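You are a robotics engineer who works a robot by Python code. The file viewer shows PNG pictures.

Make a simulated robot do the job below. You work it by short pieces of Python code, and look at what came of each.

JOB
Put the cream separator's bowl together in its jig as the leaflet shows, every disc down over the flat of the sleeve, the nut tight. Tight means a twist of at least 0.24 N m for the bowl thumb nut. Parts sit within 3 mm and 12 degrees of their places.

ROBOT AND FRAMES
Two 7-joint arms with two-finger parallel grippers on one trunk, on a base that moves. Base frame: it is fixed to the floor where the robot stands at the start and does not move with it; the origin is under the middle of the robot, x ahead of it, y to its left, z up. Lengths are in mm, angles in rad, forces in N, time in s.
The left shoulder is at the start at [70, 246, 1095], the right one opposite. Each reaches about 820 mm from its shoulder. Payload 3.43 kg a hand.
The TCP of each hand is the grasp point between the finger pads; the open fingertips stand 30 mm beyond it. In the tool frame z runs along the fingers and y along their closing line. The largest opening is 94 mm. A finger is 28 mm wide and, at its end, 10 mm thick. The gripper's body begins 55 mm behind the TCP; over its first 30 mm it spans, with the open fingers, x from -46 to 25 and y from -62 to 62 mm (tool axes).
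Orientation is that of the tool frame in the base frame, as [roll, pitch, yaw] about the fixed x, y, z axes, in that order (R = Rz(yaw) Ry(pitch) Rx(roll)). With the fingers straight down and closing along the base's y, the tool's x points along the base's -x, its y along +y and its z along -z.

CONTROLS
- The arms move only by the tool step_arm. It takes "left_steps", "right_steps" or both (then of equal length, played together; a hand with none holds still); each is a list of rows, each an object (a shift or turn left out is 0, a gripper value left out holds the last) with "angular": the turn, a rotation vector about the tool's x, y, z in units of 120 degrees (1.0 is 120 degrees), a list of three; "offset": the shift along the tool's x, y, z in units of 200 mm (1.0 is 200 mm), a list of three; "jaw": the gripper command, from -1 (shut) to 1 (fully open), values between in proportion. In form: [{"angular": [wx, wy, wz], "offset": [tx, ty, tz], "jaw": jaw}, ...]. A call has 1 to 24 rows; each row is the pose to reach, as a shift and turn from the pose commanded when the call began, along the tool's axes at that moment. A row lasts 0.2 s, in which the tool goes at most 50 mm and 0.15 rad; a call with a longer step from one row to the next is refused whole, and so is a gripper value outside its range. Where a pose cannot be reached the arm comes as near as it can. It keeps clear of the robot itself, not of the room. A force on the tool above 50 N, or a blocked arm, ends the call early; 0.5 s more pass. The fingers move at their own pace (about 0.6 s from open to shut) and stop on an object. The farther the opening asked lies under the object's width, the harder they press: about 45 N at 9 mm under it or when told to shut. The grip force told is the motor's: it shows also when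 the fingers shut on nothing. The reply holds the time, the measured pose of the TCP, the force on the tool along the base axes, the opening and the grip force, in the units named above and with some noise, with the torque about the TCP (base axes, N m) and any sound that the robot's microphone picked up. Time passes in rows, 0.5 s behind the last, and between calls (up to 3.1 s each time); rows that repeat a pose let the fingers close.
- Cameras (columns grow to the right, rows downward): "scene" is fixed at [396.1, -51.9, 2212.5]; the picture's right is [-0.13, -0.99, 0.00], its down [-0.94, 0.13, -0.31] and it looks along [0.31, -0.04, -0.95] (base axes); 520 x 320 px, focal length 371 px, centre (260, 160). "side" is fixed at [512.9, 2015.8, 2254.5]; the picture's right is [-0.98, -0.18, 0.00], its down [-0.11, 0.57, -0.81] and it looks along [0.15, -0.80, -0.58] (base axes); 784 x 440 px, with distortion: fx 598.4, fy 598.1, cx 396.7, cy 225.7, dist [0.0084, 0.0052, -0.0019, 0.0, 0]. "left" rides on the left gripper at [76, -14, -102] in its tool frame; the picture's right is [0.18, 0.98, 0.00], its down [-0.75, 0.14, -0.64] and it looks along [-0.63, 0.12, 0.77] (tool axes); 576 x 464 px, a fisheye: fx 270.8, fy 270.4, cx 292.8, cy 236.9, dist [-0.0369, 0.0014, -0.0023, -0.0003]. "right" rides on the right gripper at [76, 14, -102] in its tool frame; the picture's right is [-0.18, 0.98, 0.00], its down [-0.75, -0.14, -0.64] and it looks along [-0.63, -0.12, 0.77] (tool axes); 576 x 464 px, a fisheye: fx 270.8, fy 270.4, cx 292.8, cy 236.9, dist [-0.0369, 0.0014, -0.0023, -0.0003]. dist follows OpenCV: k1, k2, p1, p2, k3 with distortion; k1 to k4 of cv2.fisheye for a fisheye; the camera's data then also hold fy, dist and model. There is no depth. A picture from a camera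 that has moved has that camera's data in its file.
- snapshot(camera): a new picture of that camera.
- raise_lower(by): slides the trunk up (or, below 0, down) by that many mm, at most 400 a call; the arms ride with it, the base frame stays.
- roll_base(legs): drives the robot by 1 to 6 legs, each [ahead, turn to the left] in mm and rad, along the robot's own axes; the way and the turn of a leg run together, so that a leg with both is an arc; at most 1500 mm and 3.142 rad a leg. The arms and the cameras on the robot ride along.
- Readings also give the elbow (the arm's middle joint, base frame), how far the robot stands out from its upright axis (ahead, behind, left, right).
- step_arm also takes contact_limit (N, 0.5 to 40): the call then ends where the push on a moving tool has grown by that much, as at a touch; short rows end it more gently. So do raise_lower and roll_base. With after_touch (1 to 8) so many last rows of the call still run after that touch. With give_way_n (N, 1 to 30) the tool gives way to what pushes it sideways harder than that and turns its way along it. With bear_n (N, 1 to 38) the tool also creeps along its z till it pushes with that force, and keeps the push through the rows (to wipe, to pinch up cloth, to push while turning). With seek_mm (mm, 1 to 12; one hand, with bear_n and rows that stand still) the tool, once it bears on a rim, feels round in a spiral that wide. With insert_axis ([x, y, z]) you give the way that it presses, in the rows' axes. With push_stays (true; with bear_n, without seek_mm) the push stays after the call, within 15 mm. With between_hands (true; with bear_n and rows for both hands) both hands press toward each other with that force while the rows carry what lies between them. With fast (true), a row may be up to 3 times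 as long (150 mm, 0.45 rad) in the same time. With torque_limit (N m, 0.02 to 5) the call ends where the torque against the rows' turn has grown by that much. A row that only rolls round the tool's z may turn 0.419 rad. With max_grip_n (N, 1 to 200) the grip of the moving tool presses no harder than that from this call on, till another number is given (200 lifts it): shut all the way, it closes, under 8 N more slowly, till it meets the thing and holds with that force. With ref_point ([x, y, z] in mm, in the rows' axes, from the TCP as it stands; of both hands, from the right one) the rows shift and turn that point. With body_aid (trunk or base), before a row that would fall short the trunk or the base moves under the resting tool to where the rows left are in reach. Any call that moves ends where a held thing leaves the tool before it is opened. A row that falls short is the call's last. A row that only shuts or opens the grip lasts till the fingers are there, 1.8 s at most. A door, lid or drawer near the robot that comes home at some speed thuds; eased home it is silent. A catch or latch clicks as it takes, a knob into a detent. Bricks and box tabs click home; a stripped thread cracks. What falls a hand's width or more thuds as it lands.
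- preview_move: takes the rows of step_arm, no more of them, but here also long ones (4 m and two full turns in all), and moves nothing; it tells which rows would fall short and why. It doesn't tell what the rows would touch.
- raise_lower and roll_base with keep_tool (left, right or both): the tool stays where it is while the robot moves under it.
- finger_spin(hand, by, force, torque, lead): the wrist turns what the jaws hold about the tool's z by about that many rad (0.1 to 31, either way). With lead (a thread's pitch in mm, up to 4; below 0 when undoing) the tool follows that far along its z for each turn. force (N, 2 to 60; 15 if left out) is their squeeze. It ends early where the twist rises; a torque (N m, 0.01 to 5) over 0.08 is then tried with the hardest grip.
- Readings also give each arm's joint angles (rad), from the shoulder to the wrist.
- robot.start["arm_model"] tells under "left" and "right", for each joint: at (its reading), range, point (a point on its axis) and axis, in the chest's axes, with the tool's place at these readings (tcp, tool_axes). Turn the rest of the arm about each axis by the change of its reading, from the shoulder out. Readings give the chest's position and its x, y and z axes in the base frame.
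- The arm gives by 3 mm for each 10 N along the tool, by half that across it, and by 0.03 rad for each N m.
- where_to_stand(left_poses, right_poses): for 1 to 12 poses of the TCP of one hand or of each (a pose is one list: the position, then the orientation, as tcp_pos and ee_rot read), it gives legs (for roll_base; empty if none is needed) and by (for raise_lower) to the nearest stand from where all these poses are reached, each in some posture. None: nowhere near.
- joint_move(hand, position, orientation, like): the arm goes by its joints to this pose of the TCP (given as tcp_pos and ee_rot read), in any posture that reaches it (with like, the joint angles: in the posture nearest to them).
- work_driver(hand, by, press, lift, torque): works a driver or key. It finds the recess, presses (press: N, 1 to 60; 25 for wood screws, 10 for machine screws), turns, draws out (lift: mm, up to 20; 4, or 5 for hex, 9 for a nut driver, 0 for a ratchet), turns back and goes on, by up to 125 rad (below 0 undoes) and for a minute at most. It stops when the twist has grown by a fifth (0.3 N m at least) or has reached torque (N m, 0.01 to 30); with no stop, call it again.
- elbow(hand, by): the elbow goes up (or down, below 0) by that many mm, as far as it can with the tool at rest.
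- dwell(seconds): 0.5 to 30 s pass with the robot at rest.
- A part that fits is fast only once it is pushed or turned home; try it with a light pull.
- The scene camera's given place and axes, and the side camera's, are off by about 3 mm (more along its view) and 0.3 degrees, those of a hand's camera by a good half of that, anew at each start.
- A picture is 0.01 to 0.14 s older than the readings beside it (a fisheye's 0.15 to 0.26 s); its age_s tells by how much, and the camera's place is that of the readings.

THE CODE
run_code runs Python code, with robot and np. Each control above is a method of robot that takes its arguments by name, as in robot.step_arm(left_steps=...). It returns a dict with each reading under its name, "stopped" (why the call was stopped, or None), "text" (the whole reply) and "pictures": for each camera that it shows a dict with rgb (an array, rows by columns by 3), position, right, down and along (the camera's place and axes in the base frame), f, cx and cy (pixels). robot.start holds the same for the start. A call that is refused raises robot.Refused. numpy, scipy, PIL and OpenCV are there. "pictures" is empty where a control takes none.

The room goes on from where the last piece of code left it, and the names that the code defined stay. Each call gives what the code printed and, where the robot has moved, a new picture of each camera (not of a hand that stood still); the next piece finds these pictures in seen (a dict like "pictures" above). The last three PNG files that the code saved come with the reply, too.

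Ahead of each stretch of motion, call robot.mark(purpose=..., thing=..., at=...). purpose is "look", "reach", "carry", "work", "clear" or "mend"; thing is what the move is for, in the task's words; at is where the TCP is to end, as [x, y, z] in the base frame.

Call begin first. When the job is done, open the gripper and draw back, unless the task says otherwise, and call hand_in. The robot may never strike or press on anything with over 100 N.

Request:
begin()

```text
The code runs in /workdir/runs/start0.
time_s: 0.0
left_tcp_pos: [514.2, 268.0, 1054.2]
left_ee_rot: [-3.141, -0.001, -3.141]
left_force: [-0.7, 0.6, 0.2]
left_ft_torque: [-0.01, 0.01, -0.03]
left_width: 94.3
left_grasp_force: 0.1
left_joint angles: [2.758, 0.354, 0.236, 1.648, -0.033, -1.429, 0.674]
left_elbow: [197.0, 341.9, 1341.1]
right_tcp_pos: [353.3, -53.1, 1029.7]
right_ee_rot: [-3.141, -0.002, -3.14]
right_force: [-0.4, -0.1, -0.3]
right_ft_torque: [0.02, 0.04, -0.02]
right_width: 94.0
right_grasp_force: 0.1
right_joint angles: [1.763, 0.578, 1.778, 2.093, 1.103, 2.187, -2.349]
right_elbow: [321.1, -378.3, 1149.0]
trunk travel left (down, up): [-675.0, 165.0]
robot x, y, heading: [1.6, -0.2, 0.001]
stands out: [573.0, 272.0, 408.0, 446.0]
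chest position: [-1.5, -0.2, 1094.2]
chest axes: [[1.0, 0.0, -0.0001], [0.0, 1.0, -0.0001], [0.0001, 0.0001, 1.0]]
at 0 s; pictures: scene, right, left, side
```

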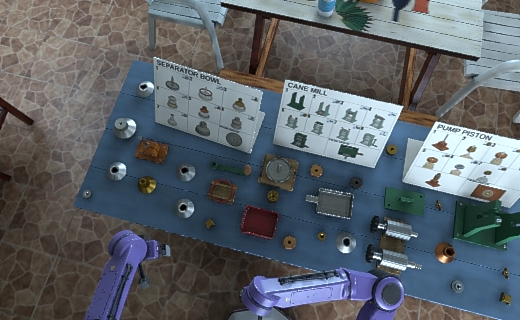

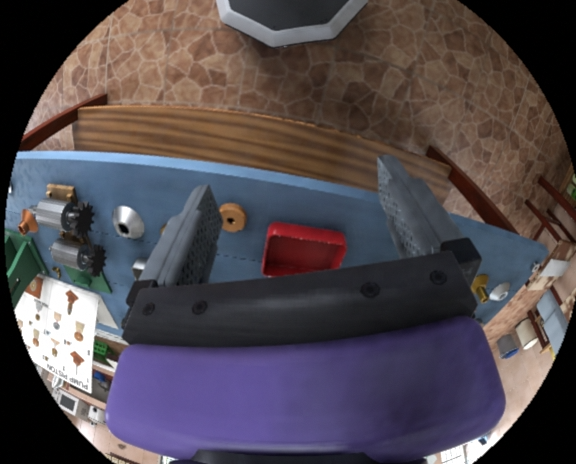

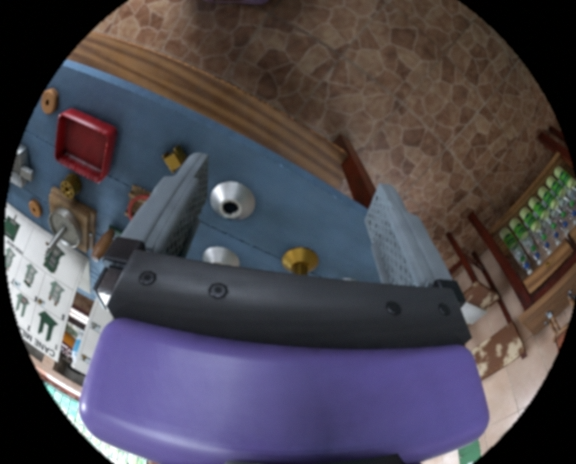

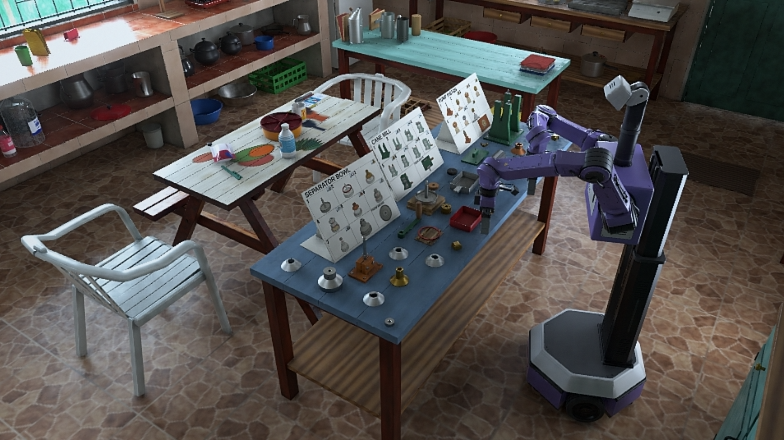

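```python
import numpy as np, cv2
from PIL import Image
S=robot.start
print(S.keys())
for k,v in S['pictures'].items():
    print(k,{a:(b if a!='rgb' else b.shape) for a,b in v.items()})
print(S['arm_model'])
def crop(p,x0,y0,x1,y1,s,name):
    im=p['rgb'] if isinstance(p,dict) else p
    Image.fromarray(im).crop((x0,y0,x1,y1)).resize(((x1-x0)*s,(y1-y0)*s),Image.LANCZOS).save(name)
crop(S['pictures']['scene'],70,45,290,245,5,'a.png')
crop(S['pictures']['side'],260,140,480,340,5,'b.png')
```

```text
dict_keys(['stopped', 'text', 'time_s', 'left_tcp_pos', 'left_ee_rot', 'left_force', 'left_ft_torque', 'left_width', 'left_grasp_force', 'left_joint angles', 'left_elbow', 'right_tcp_pos', 'right_ee_rot', 'right_force', 'right_ft_torque', 'right_width', 'right_grasp_force', 'right_joint angles', 'right_elbow', 'trunk travel left (down, up)', 'robot x, y, heading', 'stands out', 'chest position', 'chest axes', 'pictures', 'arm_model'])
scene {'position': array([ 396.1,  -51.9, 2212.5]), 'right': array([-0.1348, -0.9909,  0.    ]), 'down': array([-0.9422,  0.1282, -0.3097]), 'along': array([ 0.3069, -0.0418, -0.9508]), 'f': 370.6, 'cx': 260.0, 'cy': 160.0, 'age_s': 0.13, 'rgb': (320, 520, 3)}
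right {'position': array([ 277.1,  -38.6, 1132.6]), 'right': array([1.826e-01, 9.832e-01, 3.000e-04]), 'down': array([ 0.7536, -0.1401,  0.6422]), 'along': array([ 0.6314, -0.117 , -0.7665]), 'f': 270.8, 'cx': 292.8, 'cy': 236.9, 'fy': 270.4, 'dist': array([-0.0369,  0.0014, -0.0023, -0.0003]), 'model': 'fisheye', 'age_s': 0.209, 'rgb': (464, 576, 3)}
left {'position': array([ 438.1,  253.9, 1157.7]), 'right': array([-1.853e-01,  9.827e-01, -6.000e-04]), 'down': array([0.7528, 0.1424, 0.6427]), 'along': array([ 0.6316,  0.1187, -0.7662]), 'f': 270.8, 'cx': 292.8, 'cy': 236.9, 'fy': 270.4, 'dist': array([-0.0369,  0.0014, -0.0023, -0.0003]), 'model': 'fisheye', 'age_s': 0.236, 'rgb': (464, 576, 3)}
side {'position': array([ 512.9, 2015.8, 2254.5]), 'right': array([-0.983 , -0.1838,  0.    ]), 'down': array([-0.1071,  0.5726, -0.8128]), 'along': array([ 0.1494, -0.7989, -0.5826]), 'f': 598.4, 'cx': 396.7, 'cy': 225.7, 'fy': 598.1, 'dist': array([ 0.0084,  0.0052, -0.0019,  0.    ,  0.    ]), 'model': 'radial', 'age_s': 0.137, 'rgb': (440, 784, 3)}
{'left': {'at': [2.75745, 0.35378, 0.2351, 1.64759, -0.03246, -1.42942, 0.6744], 'range': [[-1.15192, 2.96706], [-0.40143, 2.56563], [-2.56563, 2.56563], [0.03491, 2.51327], [-2.86234, 2.86234], [-2.86234, 2.86234], [-3.00197, 3.00197]], 'point': [[69.8, 177.0, 0.1], [69.8, 246.2, 0.1], [100.4, 276.3, 75.6], [199.2, 340.1, 243.3], [308.3, 323.6, 230.4], [513.5, 268.1, 149.6], [513.5, 268.1, 94.6]], 'axis': [[0.0, -1.0, -0.0001], [-0.9272, 0.0, 0.3746], [-0.3514, -0.3464, -0.8698], [0.0897, 0.9123, -0.3996], [-0.9022, 0.2444, 0.3553], [-0.5408, -0.6766, 0.4998], [-0.0005, -0.0001, 1.0]], 'slides': [False, False, False, False, False, False, False], 'tcp': [513.6, 268.1, -40.4], 'tool_axes': [[-1.0, -0.0003, -0.0005], [-0.0003, 1.0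, 0.0001], [0.0005, 0.0001, -1.0]]}, 'right': {'at': [1.76226, 0.57735, 1.77797, 2.09265, 1.10252, 2.18655, -2.34974], 'range': [[-1.15192, 2.96706], [-0.40143, 2.56563], [-2.56563, 2.56563], [0.03491, 2.51327], [-2.86234, 2.86234], [-2.86234, 2.86234], [-3.00197, 3.00197]], 'point': [[69.8, -177.1, 0.1], [69.8, -246.3, 0.1], [141.3, -293.8, 13.9], [322.4, -380.1, 55.3], [351.9, -276.8, 83.5], [354.3, -53.2, 125.3], [354.3, -53.2, 70.3]], 'axis': [[0.0, -1.0, -0.0001], [0.1904, 0.0001, -0.9817], [0.8225, -0.5459, 0.1595], [-0.2966, -0.1725, 0.9393], [0.0107, 0.9829, 0.1838], [-0.6166, 0.6089, -0.499], [-0.0009, 0.001, -1.0]], 'slides': [False, False, False, False, False, False, False], 'tcp': [354.1, -53.1, -64.7], 'tool_axes': [[-1.0, 0.0002, 0.0009], [0.0002, 1.0, 0.001], [-0.0009, 0.001, -1.0]]}}
at 0 s; pictures: a.png, b.png
```

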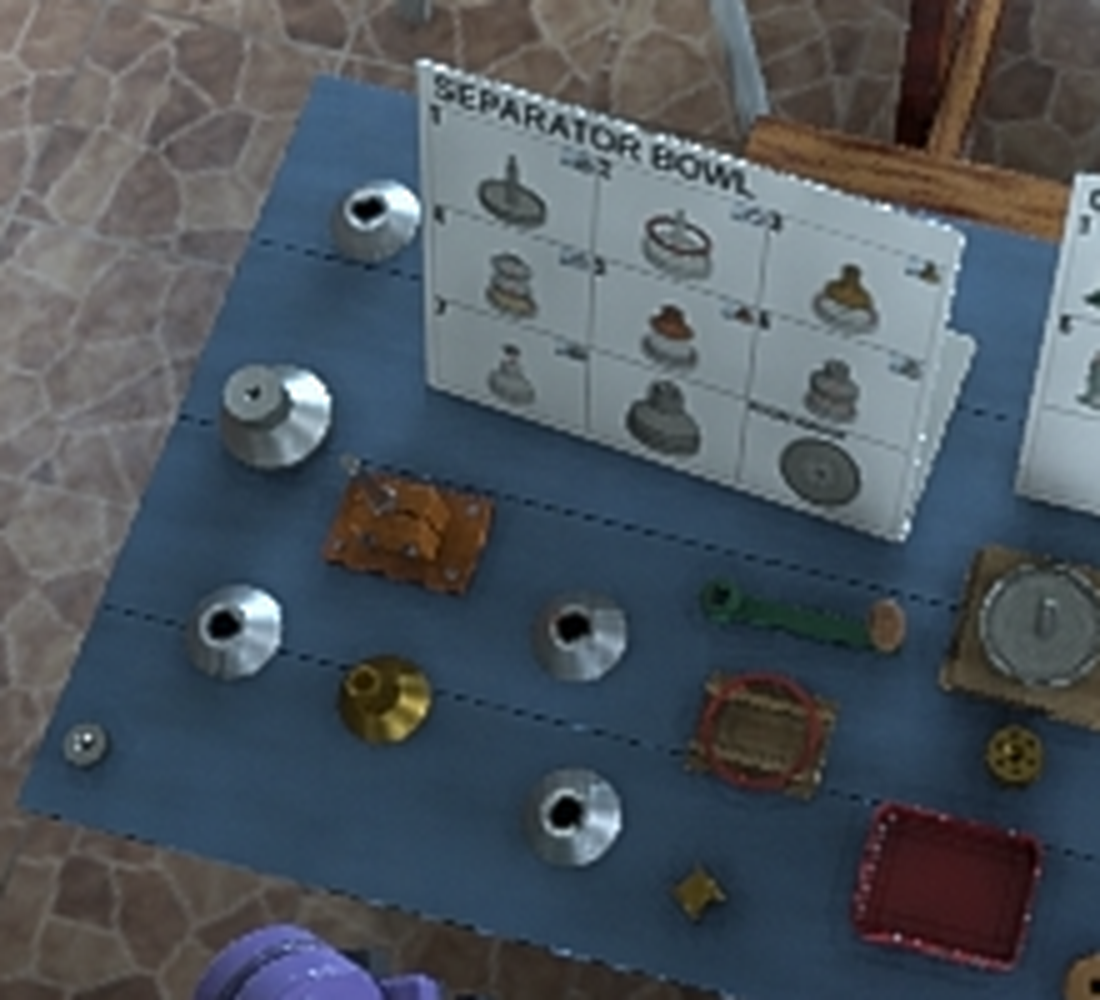

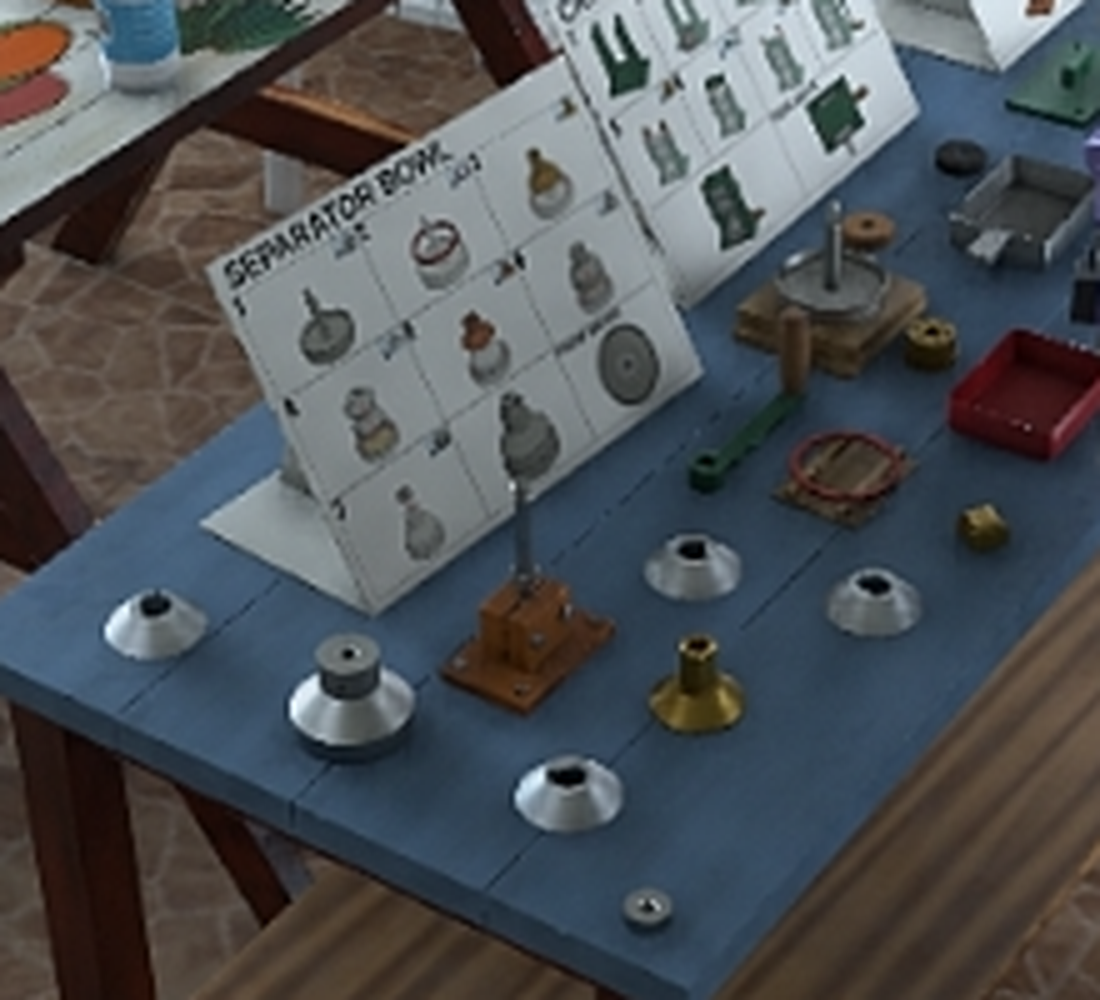

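```python
def avg(cam,n=8):
    ims=[]
    for i in range(n):
        r=robot.snapshot(camera=cam)
        p=r['pictures'][cam]; ims.append(p['rgb'].astype(float))
    p=dict(p); p['rgb']=np.clip(np.mean(ims,0),0,255).astype(np.uint8); p['sd']=np.std(ims,0).mean()
    return p
sc0=avg('scene'); sd0=avg('side')
print(sc0['sd'],sd0['sd'], r['text'] if 'r' in dir() else '')
crop(sc0,260,70,520,320,5,'a.png')
crop(sd0,380,60,600,270,5,'b.png')
crop(sc0,145,50,275,160,10,'c.png')
```

```text
0.7012728968934574 0.6903566081057186
at 0 s; pictures: a.png, b.png, c.png
```

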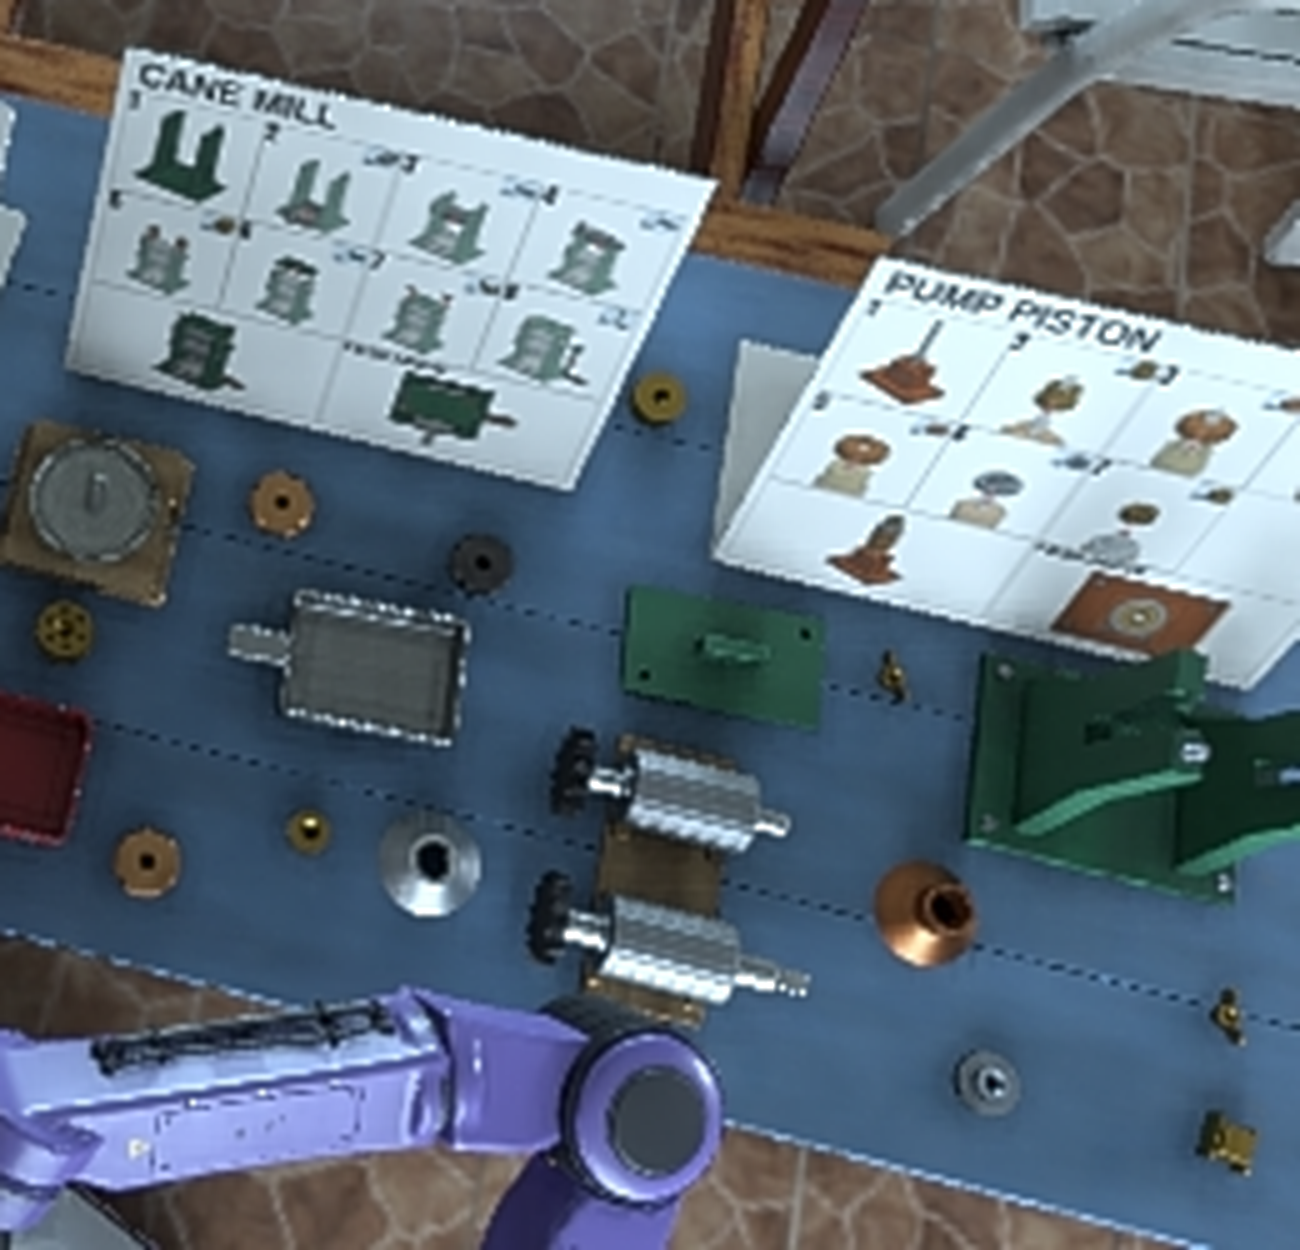

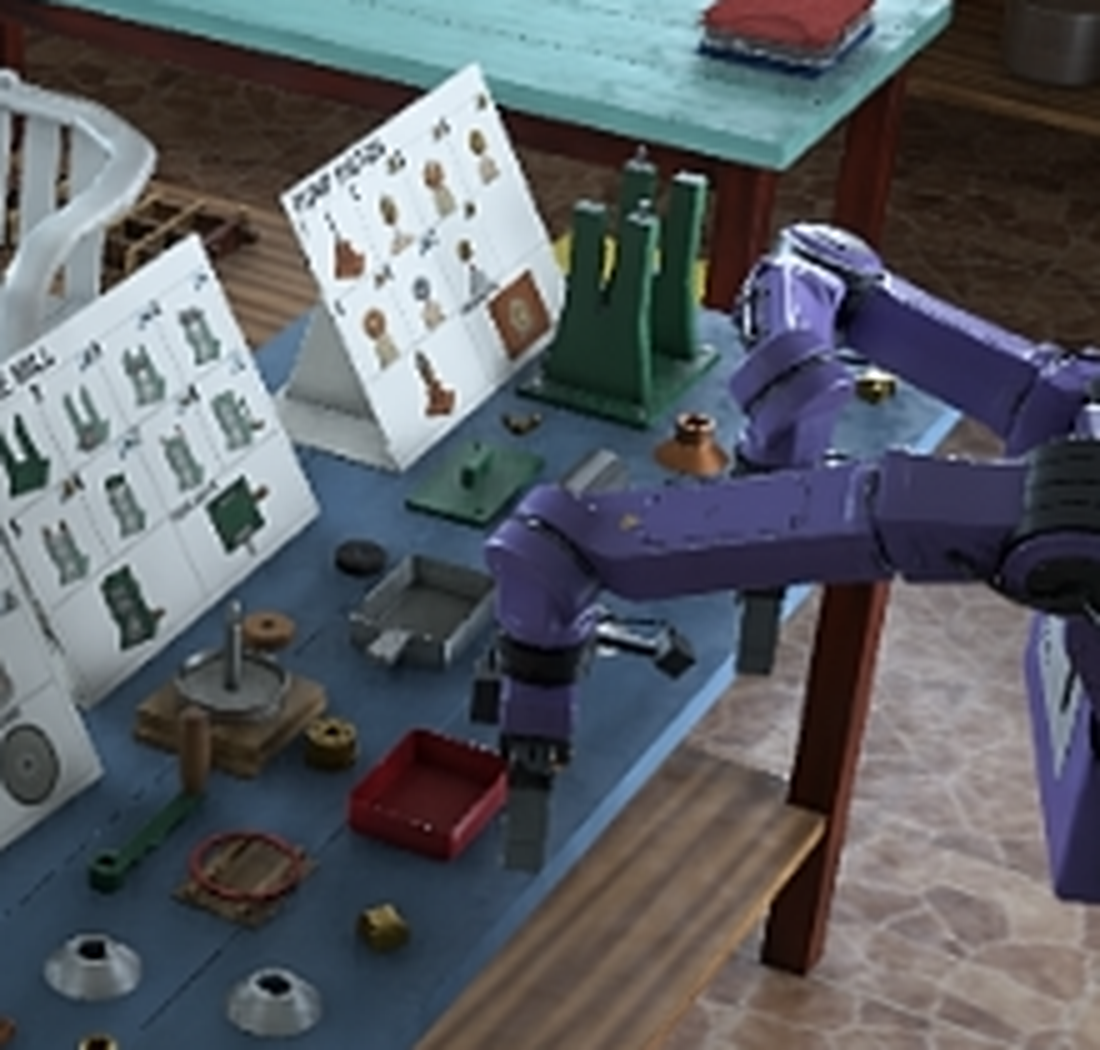

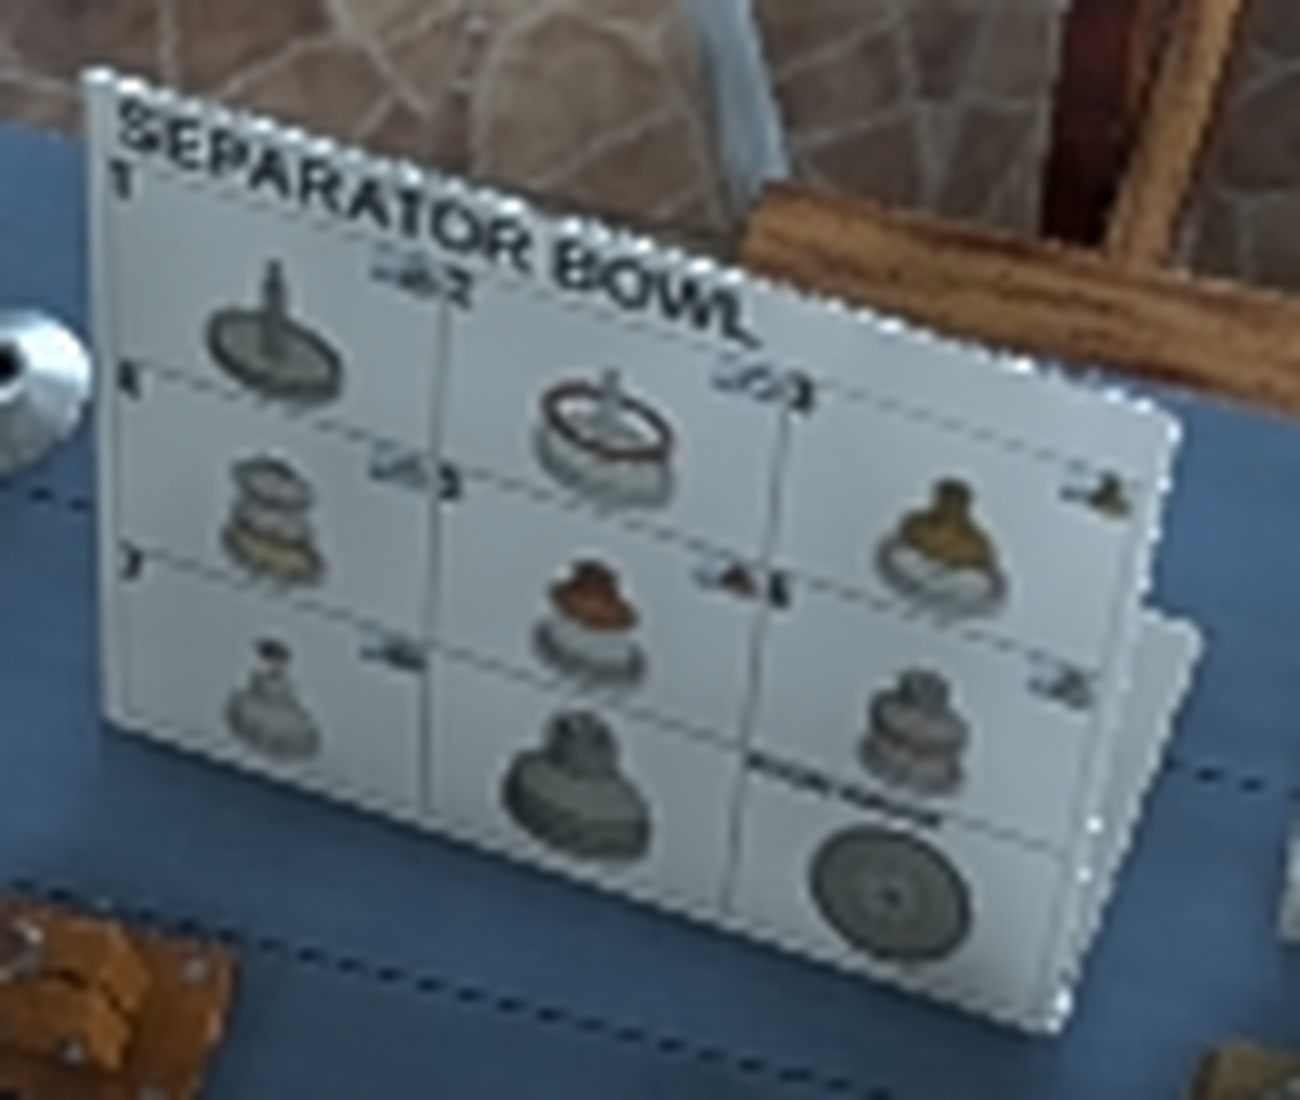

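```python
from scipy.spatial.transform import Rotation as Rot
from scipy.optimize import least_squares
def camR(p):
    R=np.stack([p['right'],p['down'],p['along']],1).astype(float)
    u,s,vt=np.linalg.svd(R); return u@vt
def Kof(p): return np.array([[p['f'],0,p['cx']],[0,p.get('fy',p['f']),p['cy']],[0,0,1.]])
def proj(p,X):
    X=np.atleast_2d(np.array(X,float)); c=(X-p['position'])@camR(p)
    fx=p['f'];fy=p.get('fy',fx)
    if p.get('model')=='fisheye':
        r=np.hypot(c[:,0],c[:,1]); th=np.arctan2(r,c[:,2]); k=p['dist']
        td=th*(1+k[0]*th**2+k[1]*th**4+k[2]*th**6+k[3]*th**8)
        s=td/np.maximum(r,1e-9)
        return np.stack([fx*c[:,0]*s+p['cx'],fy*c[:,1]*s+p['cy']],1)
    x=c[:,0]/c[:,2];y=c[:,1]/c[:,2]
    if 'dist' in p:
        k1,k2,p1,p2,k3=p['dist']; r2=x*x+y*y; a=1+k1*r2+k2*r2**2+k3*r2**3
        x,y=x*a+2*p1*x*y+p2*(r2+2*x*x), y*a+p1*(r2+2*y*y)+2*p2*x*y
    return np.stack([fx*x+p['cx'],fy*y+p['cy']],1)
def ray(p,uv):
    uv=np.atleast_2d(np.array(uv,float)); fx=p['f'];fy=p.get('fy',fx)
    x=(uv[:,0]-p['cx'])/fx; y=(uv[:,1]-p['cy'])/fy
    if p.get('model')=='fisheye':
        td=np.hypot(x,y); th=td.copy(); k=p['dist']
        for i in range(20):
            f=th*(1+k[0]*th**2+k[1]*th**4+k[2]*th**6+k[3]*th**8)-td
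            th-=f/(1+3*k[0]*th**2+5*k[1]*th**4+7*k[2]*th**6+9*k[3]*th**8)
        s=np.sin(th)/np.maximum(td,1e-9); c=np.stack([x*s,y*s,np.cos(th)],1)
    else:
        if 'dist' in p:
            u=cv2.undistortPoints(uv.reshape(-1,1,2),Kof(p),np.array(p['dist'])).reshape(-1,2); x,y=u[:,0],u[:,1]
        c=np.stack([x,y,np.ones_like(x)],1); c/=np.linalg.norm(c,axis=1)[:,None]
    return c@camR(p).T
def onz(p,uv,z):
    d=ray(p,uv); t=(z-p['position'][2])/d[:,2]; o=p['position']+d*t[:,None]
    return o[0] if len(o)==1 else o
def tri(*obs):
    A=np.zeros((3,3));b=np.zeros(3)
    for p,uv in obs:
        d=ray(p,uv)[0]; M=np.eye(3)-np.outer(d,d); A+=M; b+=M@p['position']
    X=np.linalg.solve(A,b)
    return X,[np.round(proj(p,X)[0]-uv,1) for p,uv in obs]
np.set_printoptions(precision=2,suppress=True,linewidth=160)
a=lambda x,y:(70+x/5,45+y/5); b=lambda x,y:(260+x/5,140+y/5)
pts={'discA top':((368,207),(155,603)),'hood top':((253,392),(348,654)),'discB top':((224,624),(566,773)),'sleeve top':((362,682),(699,645)),
'discC top':((573,626),(692,548)),'discD top':((566,812),(873,583)),'nut':((86,742),(647,906)),'ring':((762,733),(846,466)),'corner':((18,805),(697,992)),'leaf bl':((428,385),(374,612)),'leaf br':((903,541),(703,374)),'leaf tl':((420,62),(208,266)),'crank hole':((721,596),(706,464))}
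for k,(u,v) in pts.items():
    print(k,*tri((sc0,np.array(a(*u))),(sd0,np.array(b(*v)))))
crop(sc0,250,140,310,210,16,'a.png')
crop(sd0,400,175,465,250,14,'b.png')
```

```text
discA top [1241.11  333.09  808.87] [array([0. , 0.3]), array([-0.3, -0.2])]
hood top [1060.29  417.6   854.88] [array([0. , 0.1]), array([-0.1, -0.1])]
discB top [888.26 461.35 805.63] [array([-0. , -0.2]), array([0.3, 0.1])]
sleeve top [813.94 344.57 841.09] [array([0., 0.]), array([-0., -0.])]
discC top [848.01 187.51 806.48] [array([0., 0.]), array([-0., -0.])]
discD top [701.44 203.79 805.18] [array([-0. , -0.2]), array([0.2, 0.1])]
nut [808.15 572.74 796.61] [array([0., 0.]), array([-0., -0.])]
ring [744.28  48.79 799.93] [array([-0. , -0.2]), array([0.2, 0.1])]
corner [765.57 631.03 782.4 ] [array([0. , 0.8]), array([-0.9, -0.3])]
leaf bl [1078.05  294.47  792.71] [array([0., 0.]), array([-0., -0.])]
leaf br [888.94 -80.46 786.65] [array([0. , 0.3]), array([-0.3, -0.1])]
leaf tl [1209.65  224.93 1050.65] [array([0. , 0.2]), array([-0.1, -0.1])]
crank hole [858.28  69.5  802.01] [array([0. , 0.1]), array([-0., -0.])]
at 0 s; pictures: a.png, b.png
```

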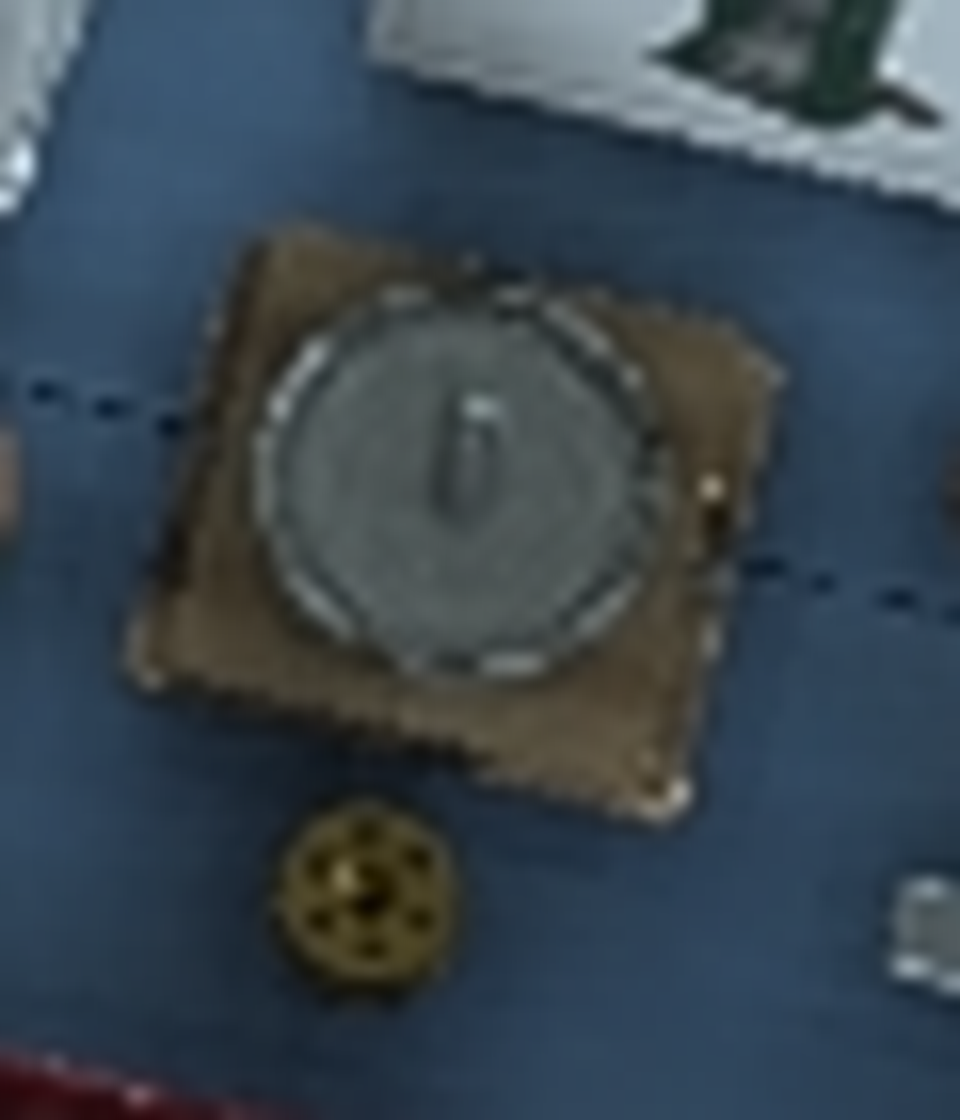

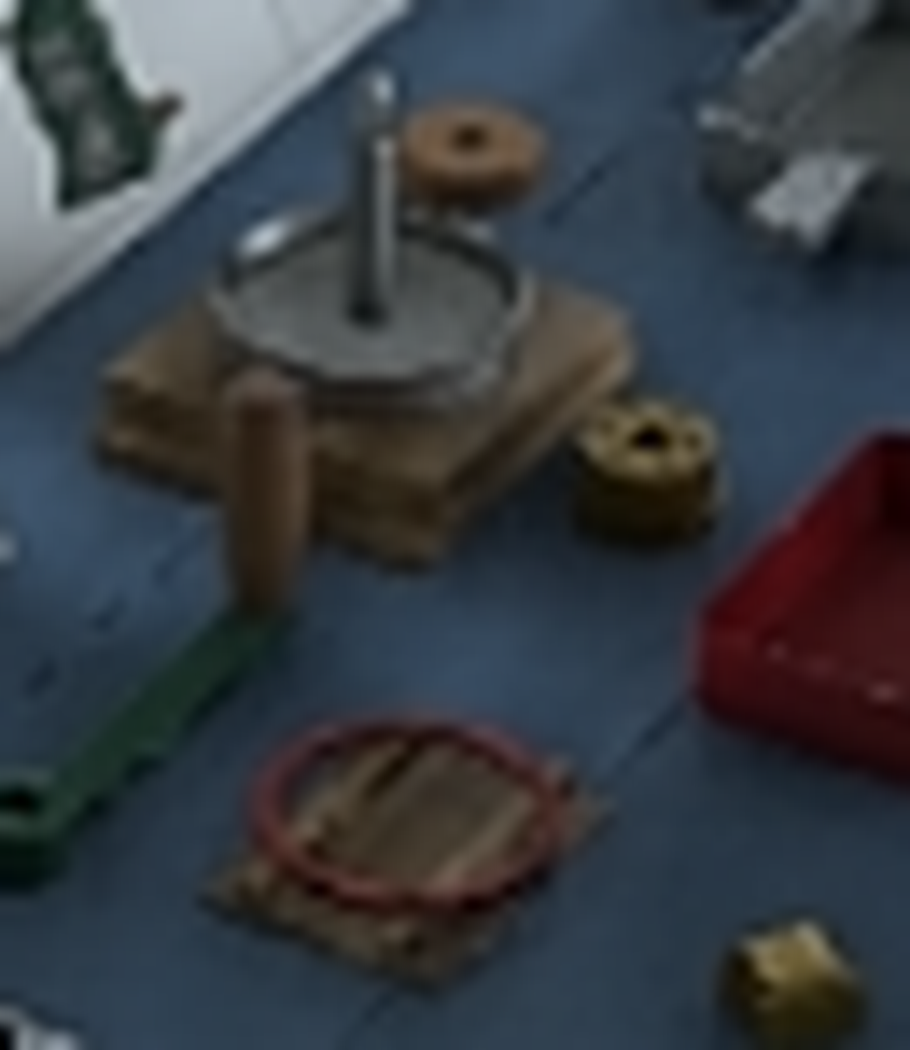

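```python
a2=lambda x,y:(250+x/16,140+y/16); b2=lambda x,y:(400+x/14,175+y/14)
print('spindle top',*tri((sc0,np.array(a2(480,405))),(sd0,np.array(b2(378,80)))))
print('spindle bot',*tri((sc0,np.array(a2(458,500))),(sd0,np.array(b2(368,310)))))
print('rim ctr',*tri((sc0,np.array(a2(462,480))),(sd0,np.array(b2(370,298)))))
print('jig corner',*tri((sc0,np.array(a2(140,660))),(sd0,np.array(b2(432,478)))))
print('handle top',*tri((sc0,np.array(a(888,625))),(sd0,np.array(b2(262,390)))))
a3=lambda x,y:(260+x/5,70+y/5); b3=lambda x,y:(380+x/5,60+y/5)
print('copper top',*tri((sc0,np.array(a3(950,908))),(sd0,np.array(b3(695,422)))))
print('discE',onz(sc0,a3(433,860),806), 'grey thing',onz(sc0,a3(990,1082),800))
def ortho(p,z,xr,yr,s,name=None,grid=None):
    xs=np.arange(xr[1],xr[0],-1/s); ys=np.arange(yr[1],yr[0],-1/s)
    X,Y=np.meshgrid(xs,ys,indexing='ij')
    uv=proj(p,np.stack([X.ravel(),Y.ravel(),np.full(X.size,z)],1)).reshape(X.shape+(2,)).astype(np.float32)
    im=cv2.remap(p['rgb'],uv[...,0]-OFF,uv[...,1]-OFF,cv2.INTER_CUBIC)
    im=np.ascontiguousarray(im)
    if grid:
        for x in np.arange(np.ceil(xr[0]/grid)*grid,xr[1],grid):
            r=int(round((xr[1]-x)*s)); ov=im.copy(); cv2.line(ov,(0,r),(im.shape[1],r),(255,255,0),1); im=cv2.addWeighted(ov,.35,im,.65,0); cv2.putText(im,str(int(x)),(2,r-2),0,.45,(255,255,0),1)
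        for y in np.arange(np.ceil(yr[0]/grid)*grid,yr[1],grid):
            c=int(round((yr[1]-y)*s)); ov=im.copy(); cv2.line(ov,(c,0),(c,im.shape[0]),(255,255,0),1); im=cv2.addWeighted(ov,.35,im,.65,0); cv2.putText(im,str(int(y)),(c+2,12),0,.45,(255,255,0),1)
    if name: Image.fromarray(im).save(name)
    return im
OFF=0.5
ortho(sc0,787,(-100,1450),(-1150,750),0.8,'a.png',100)
print(r['text'] if 'r' in dir() else '')
```

```text
spindle top [ 788.65 -179.54  909.02] [array([-0. , -0.6]), array([0.4, 0.2])]
spindle bot [ 789.77 -178.67  825.54] [array([-0. , -0.4]), array([0.3, 0.1])]
rim ctr [ 791.32 -179.82  829.95] [array([0. , 0.1]), array([-0.1, -0. ])]
jig corner [759.63 -96.52 821.06] [array([0. , 0.1]), array([-0.1, -0. ])]
handle top [802.03 -59.43 869.71] [array([-0.1, -1.4]), array([1.2, 0.5])]
copper top [ 402.16 -751.7   824.72] [array([0. , 0.2]), array([-0.1, -0. ])]
discE [ 488.43 -389.89  806.  ] grey thing [ 280.47 -757.11  800.  ]
at 0 s; pictures: a.png
```

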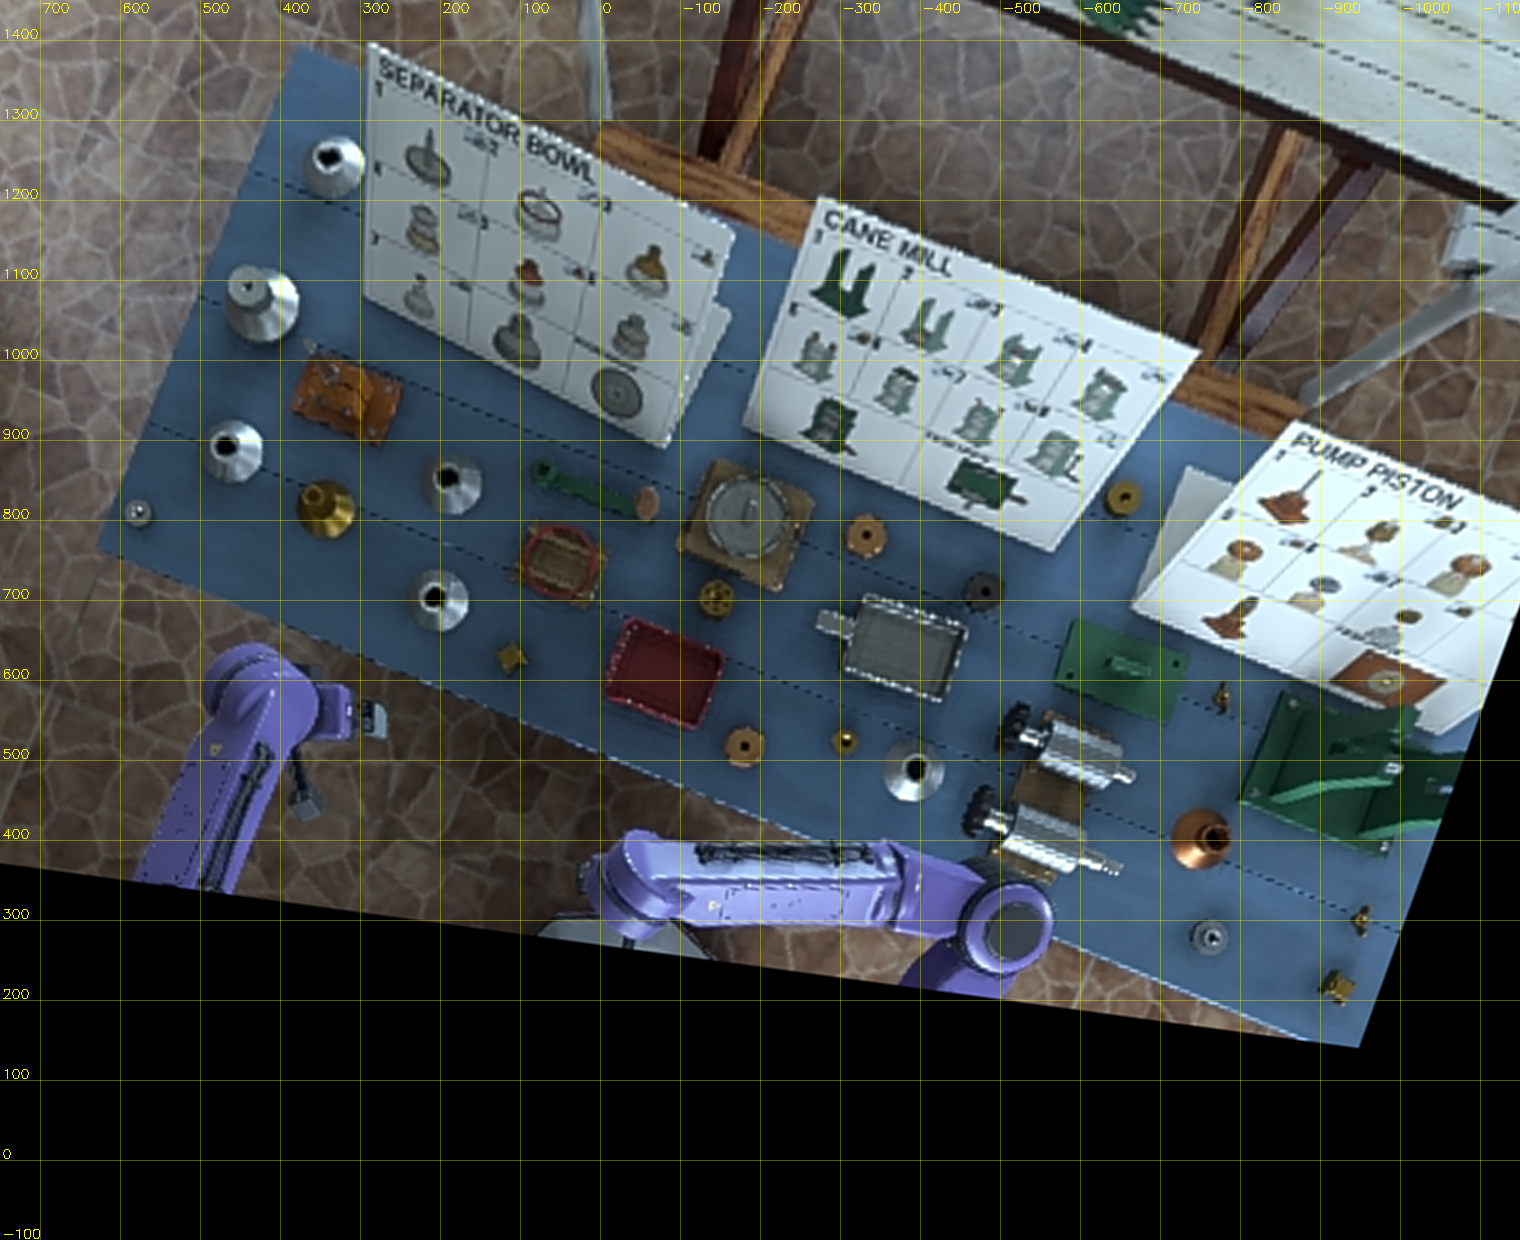

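```python
L0=avg('left',6); R0=avg('right',6)
print(L0['sd'],R0['sd'])
crop(L0,150,130,370,300,6,'a.png')
crop(R0,0,160,200,330,6,'b.png')
crop(sd0,275,245,455,335,8,'c.png')
```

```text
5.255240056518852 4.001640679381978
at 0 s; pictures: a.png, b.png, c.png
```

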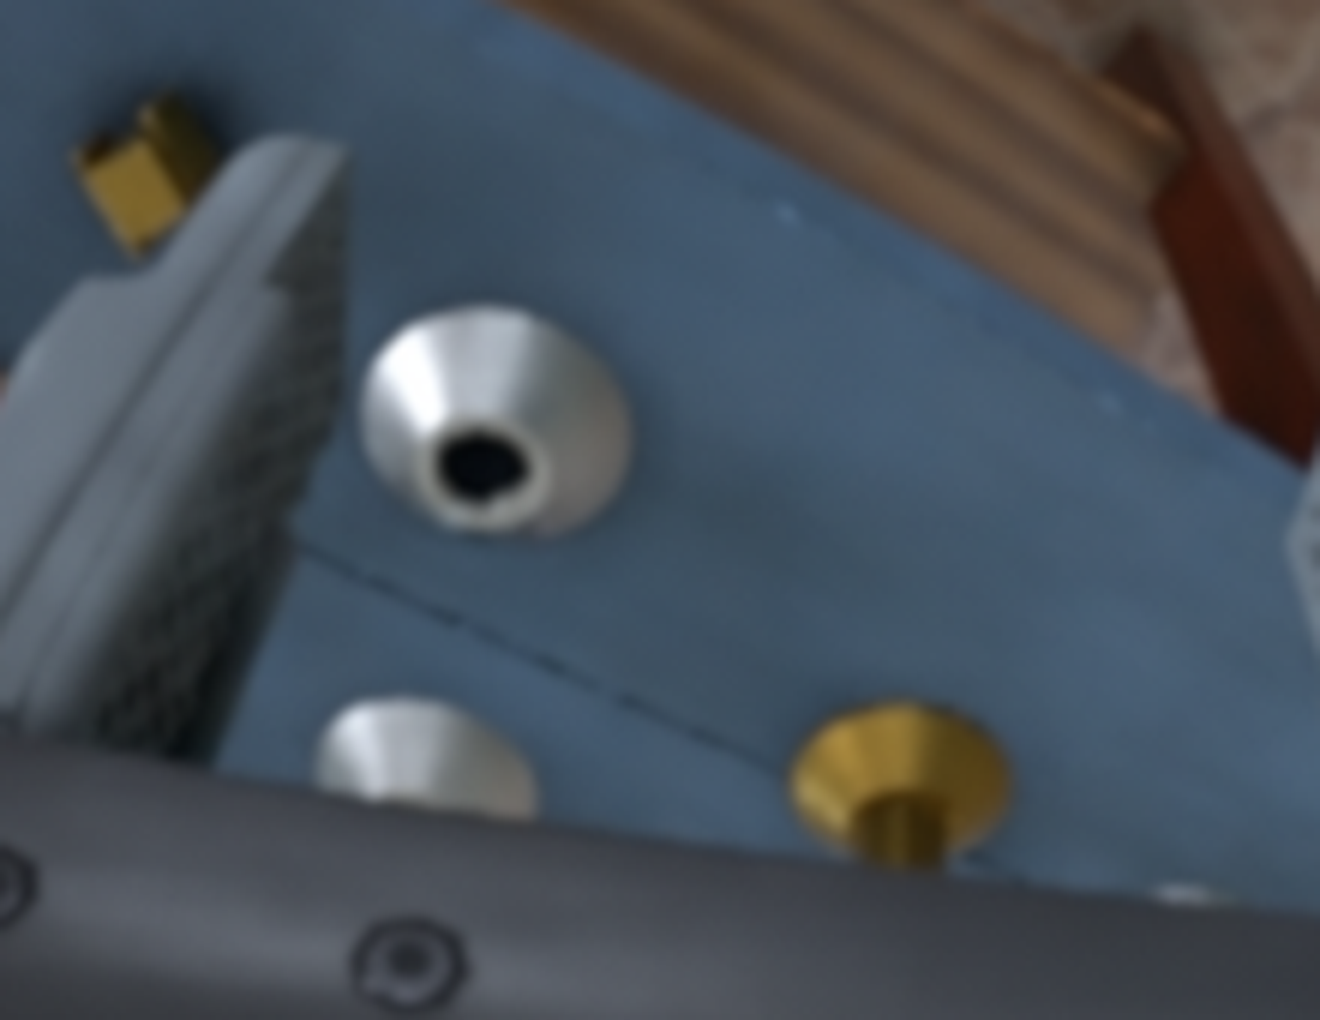

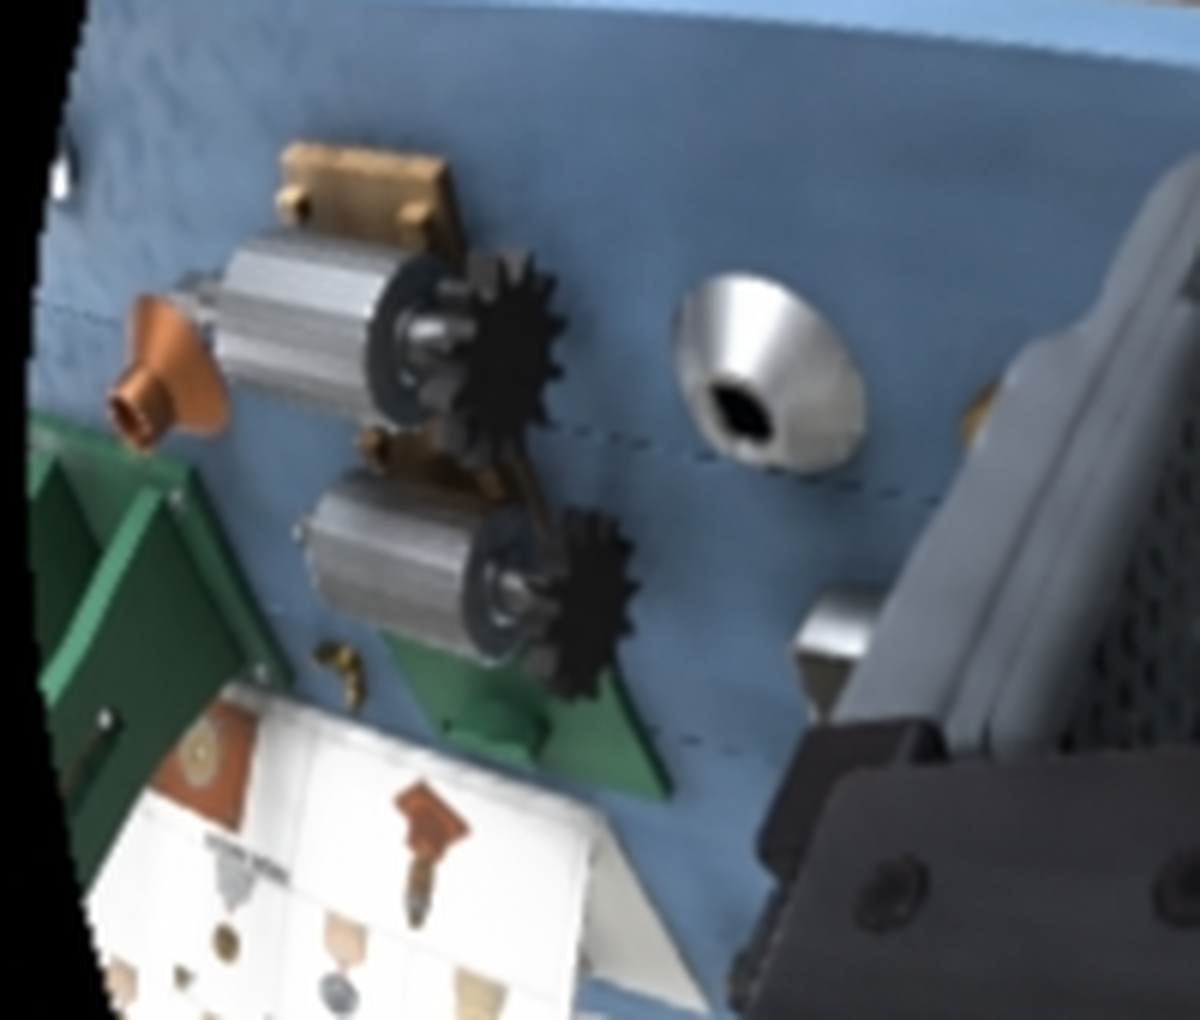

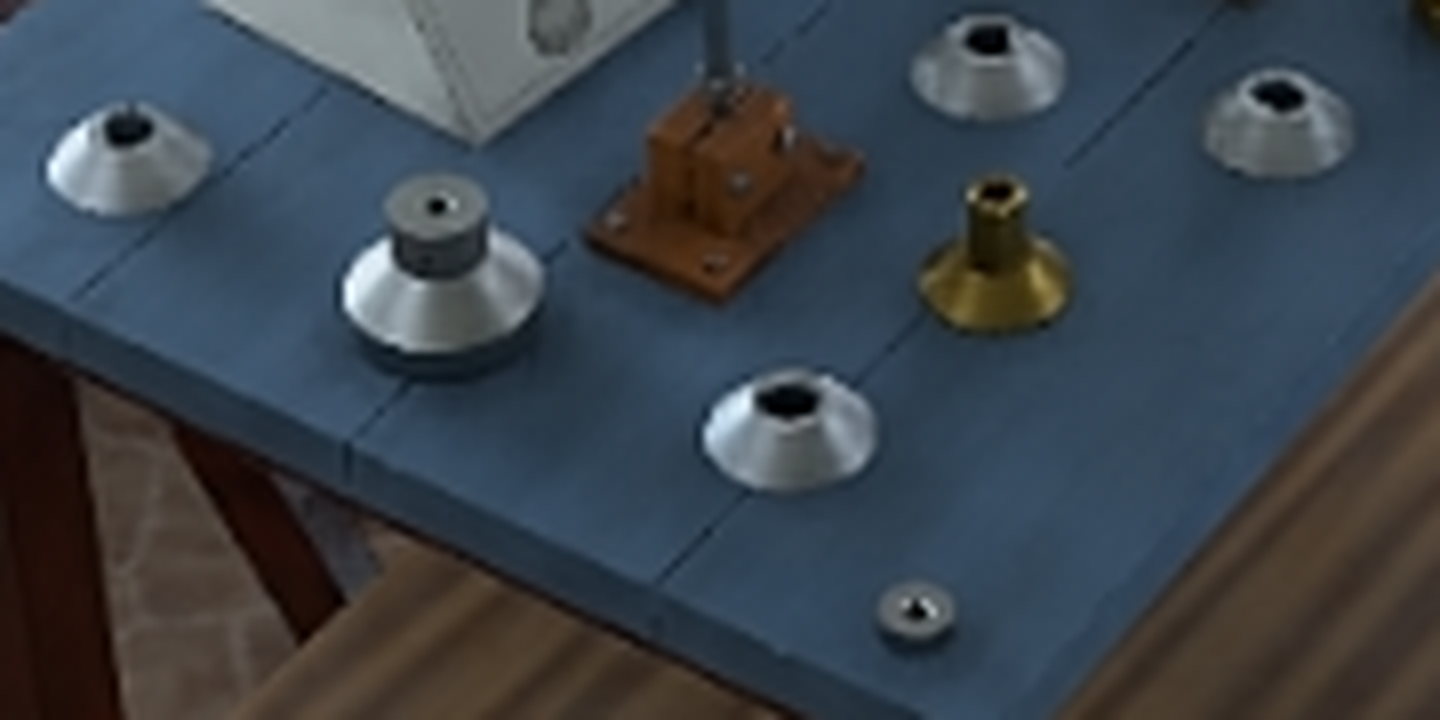

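```python
crop(sd0,500,280,680,440,6,'a.png')
crop(R0,180,0,420,200,5,'b.png')
crop(sd0,230,230,560,440,4,'c.png')
print('rod top',*tri((sc0,np.array(a(350,462))),(sd0,np.array(b(519,485)))))
```

```text
rod top [951.48 316.32 947.7 ] [array([-0. , -0.4]), array([0.4, 0.2])]
at 0 s; pictures: a.png, b.png, c.png
```

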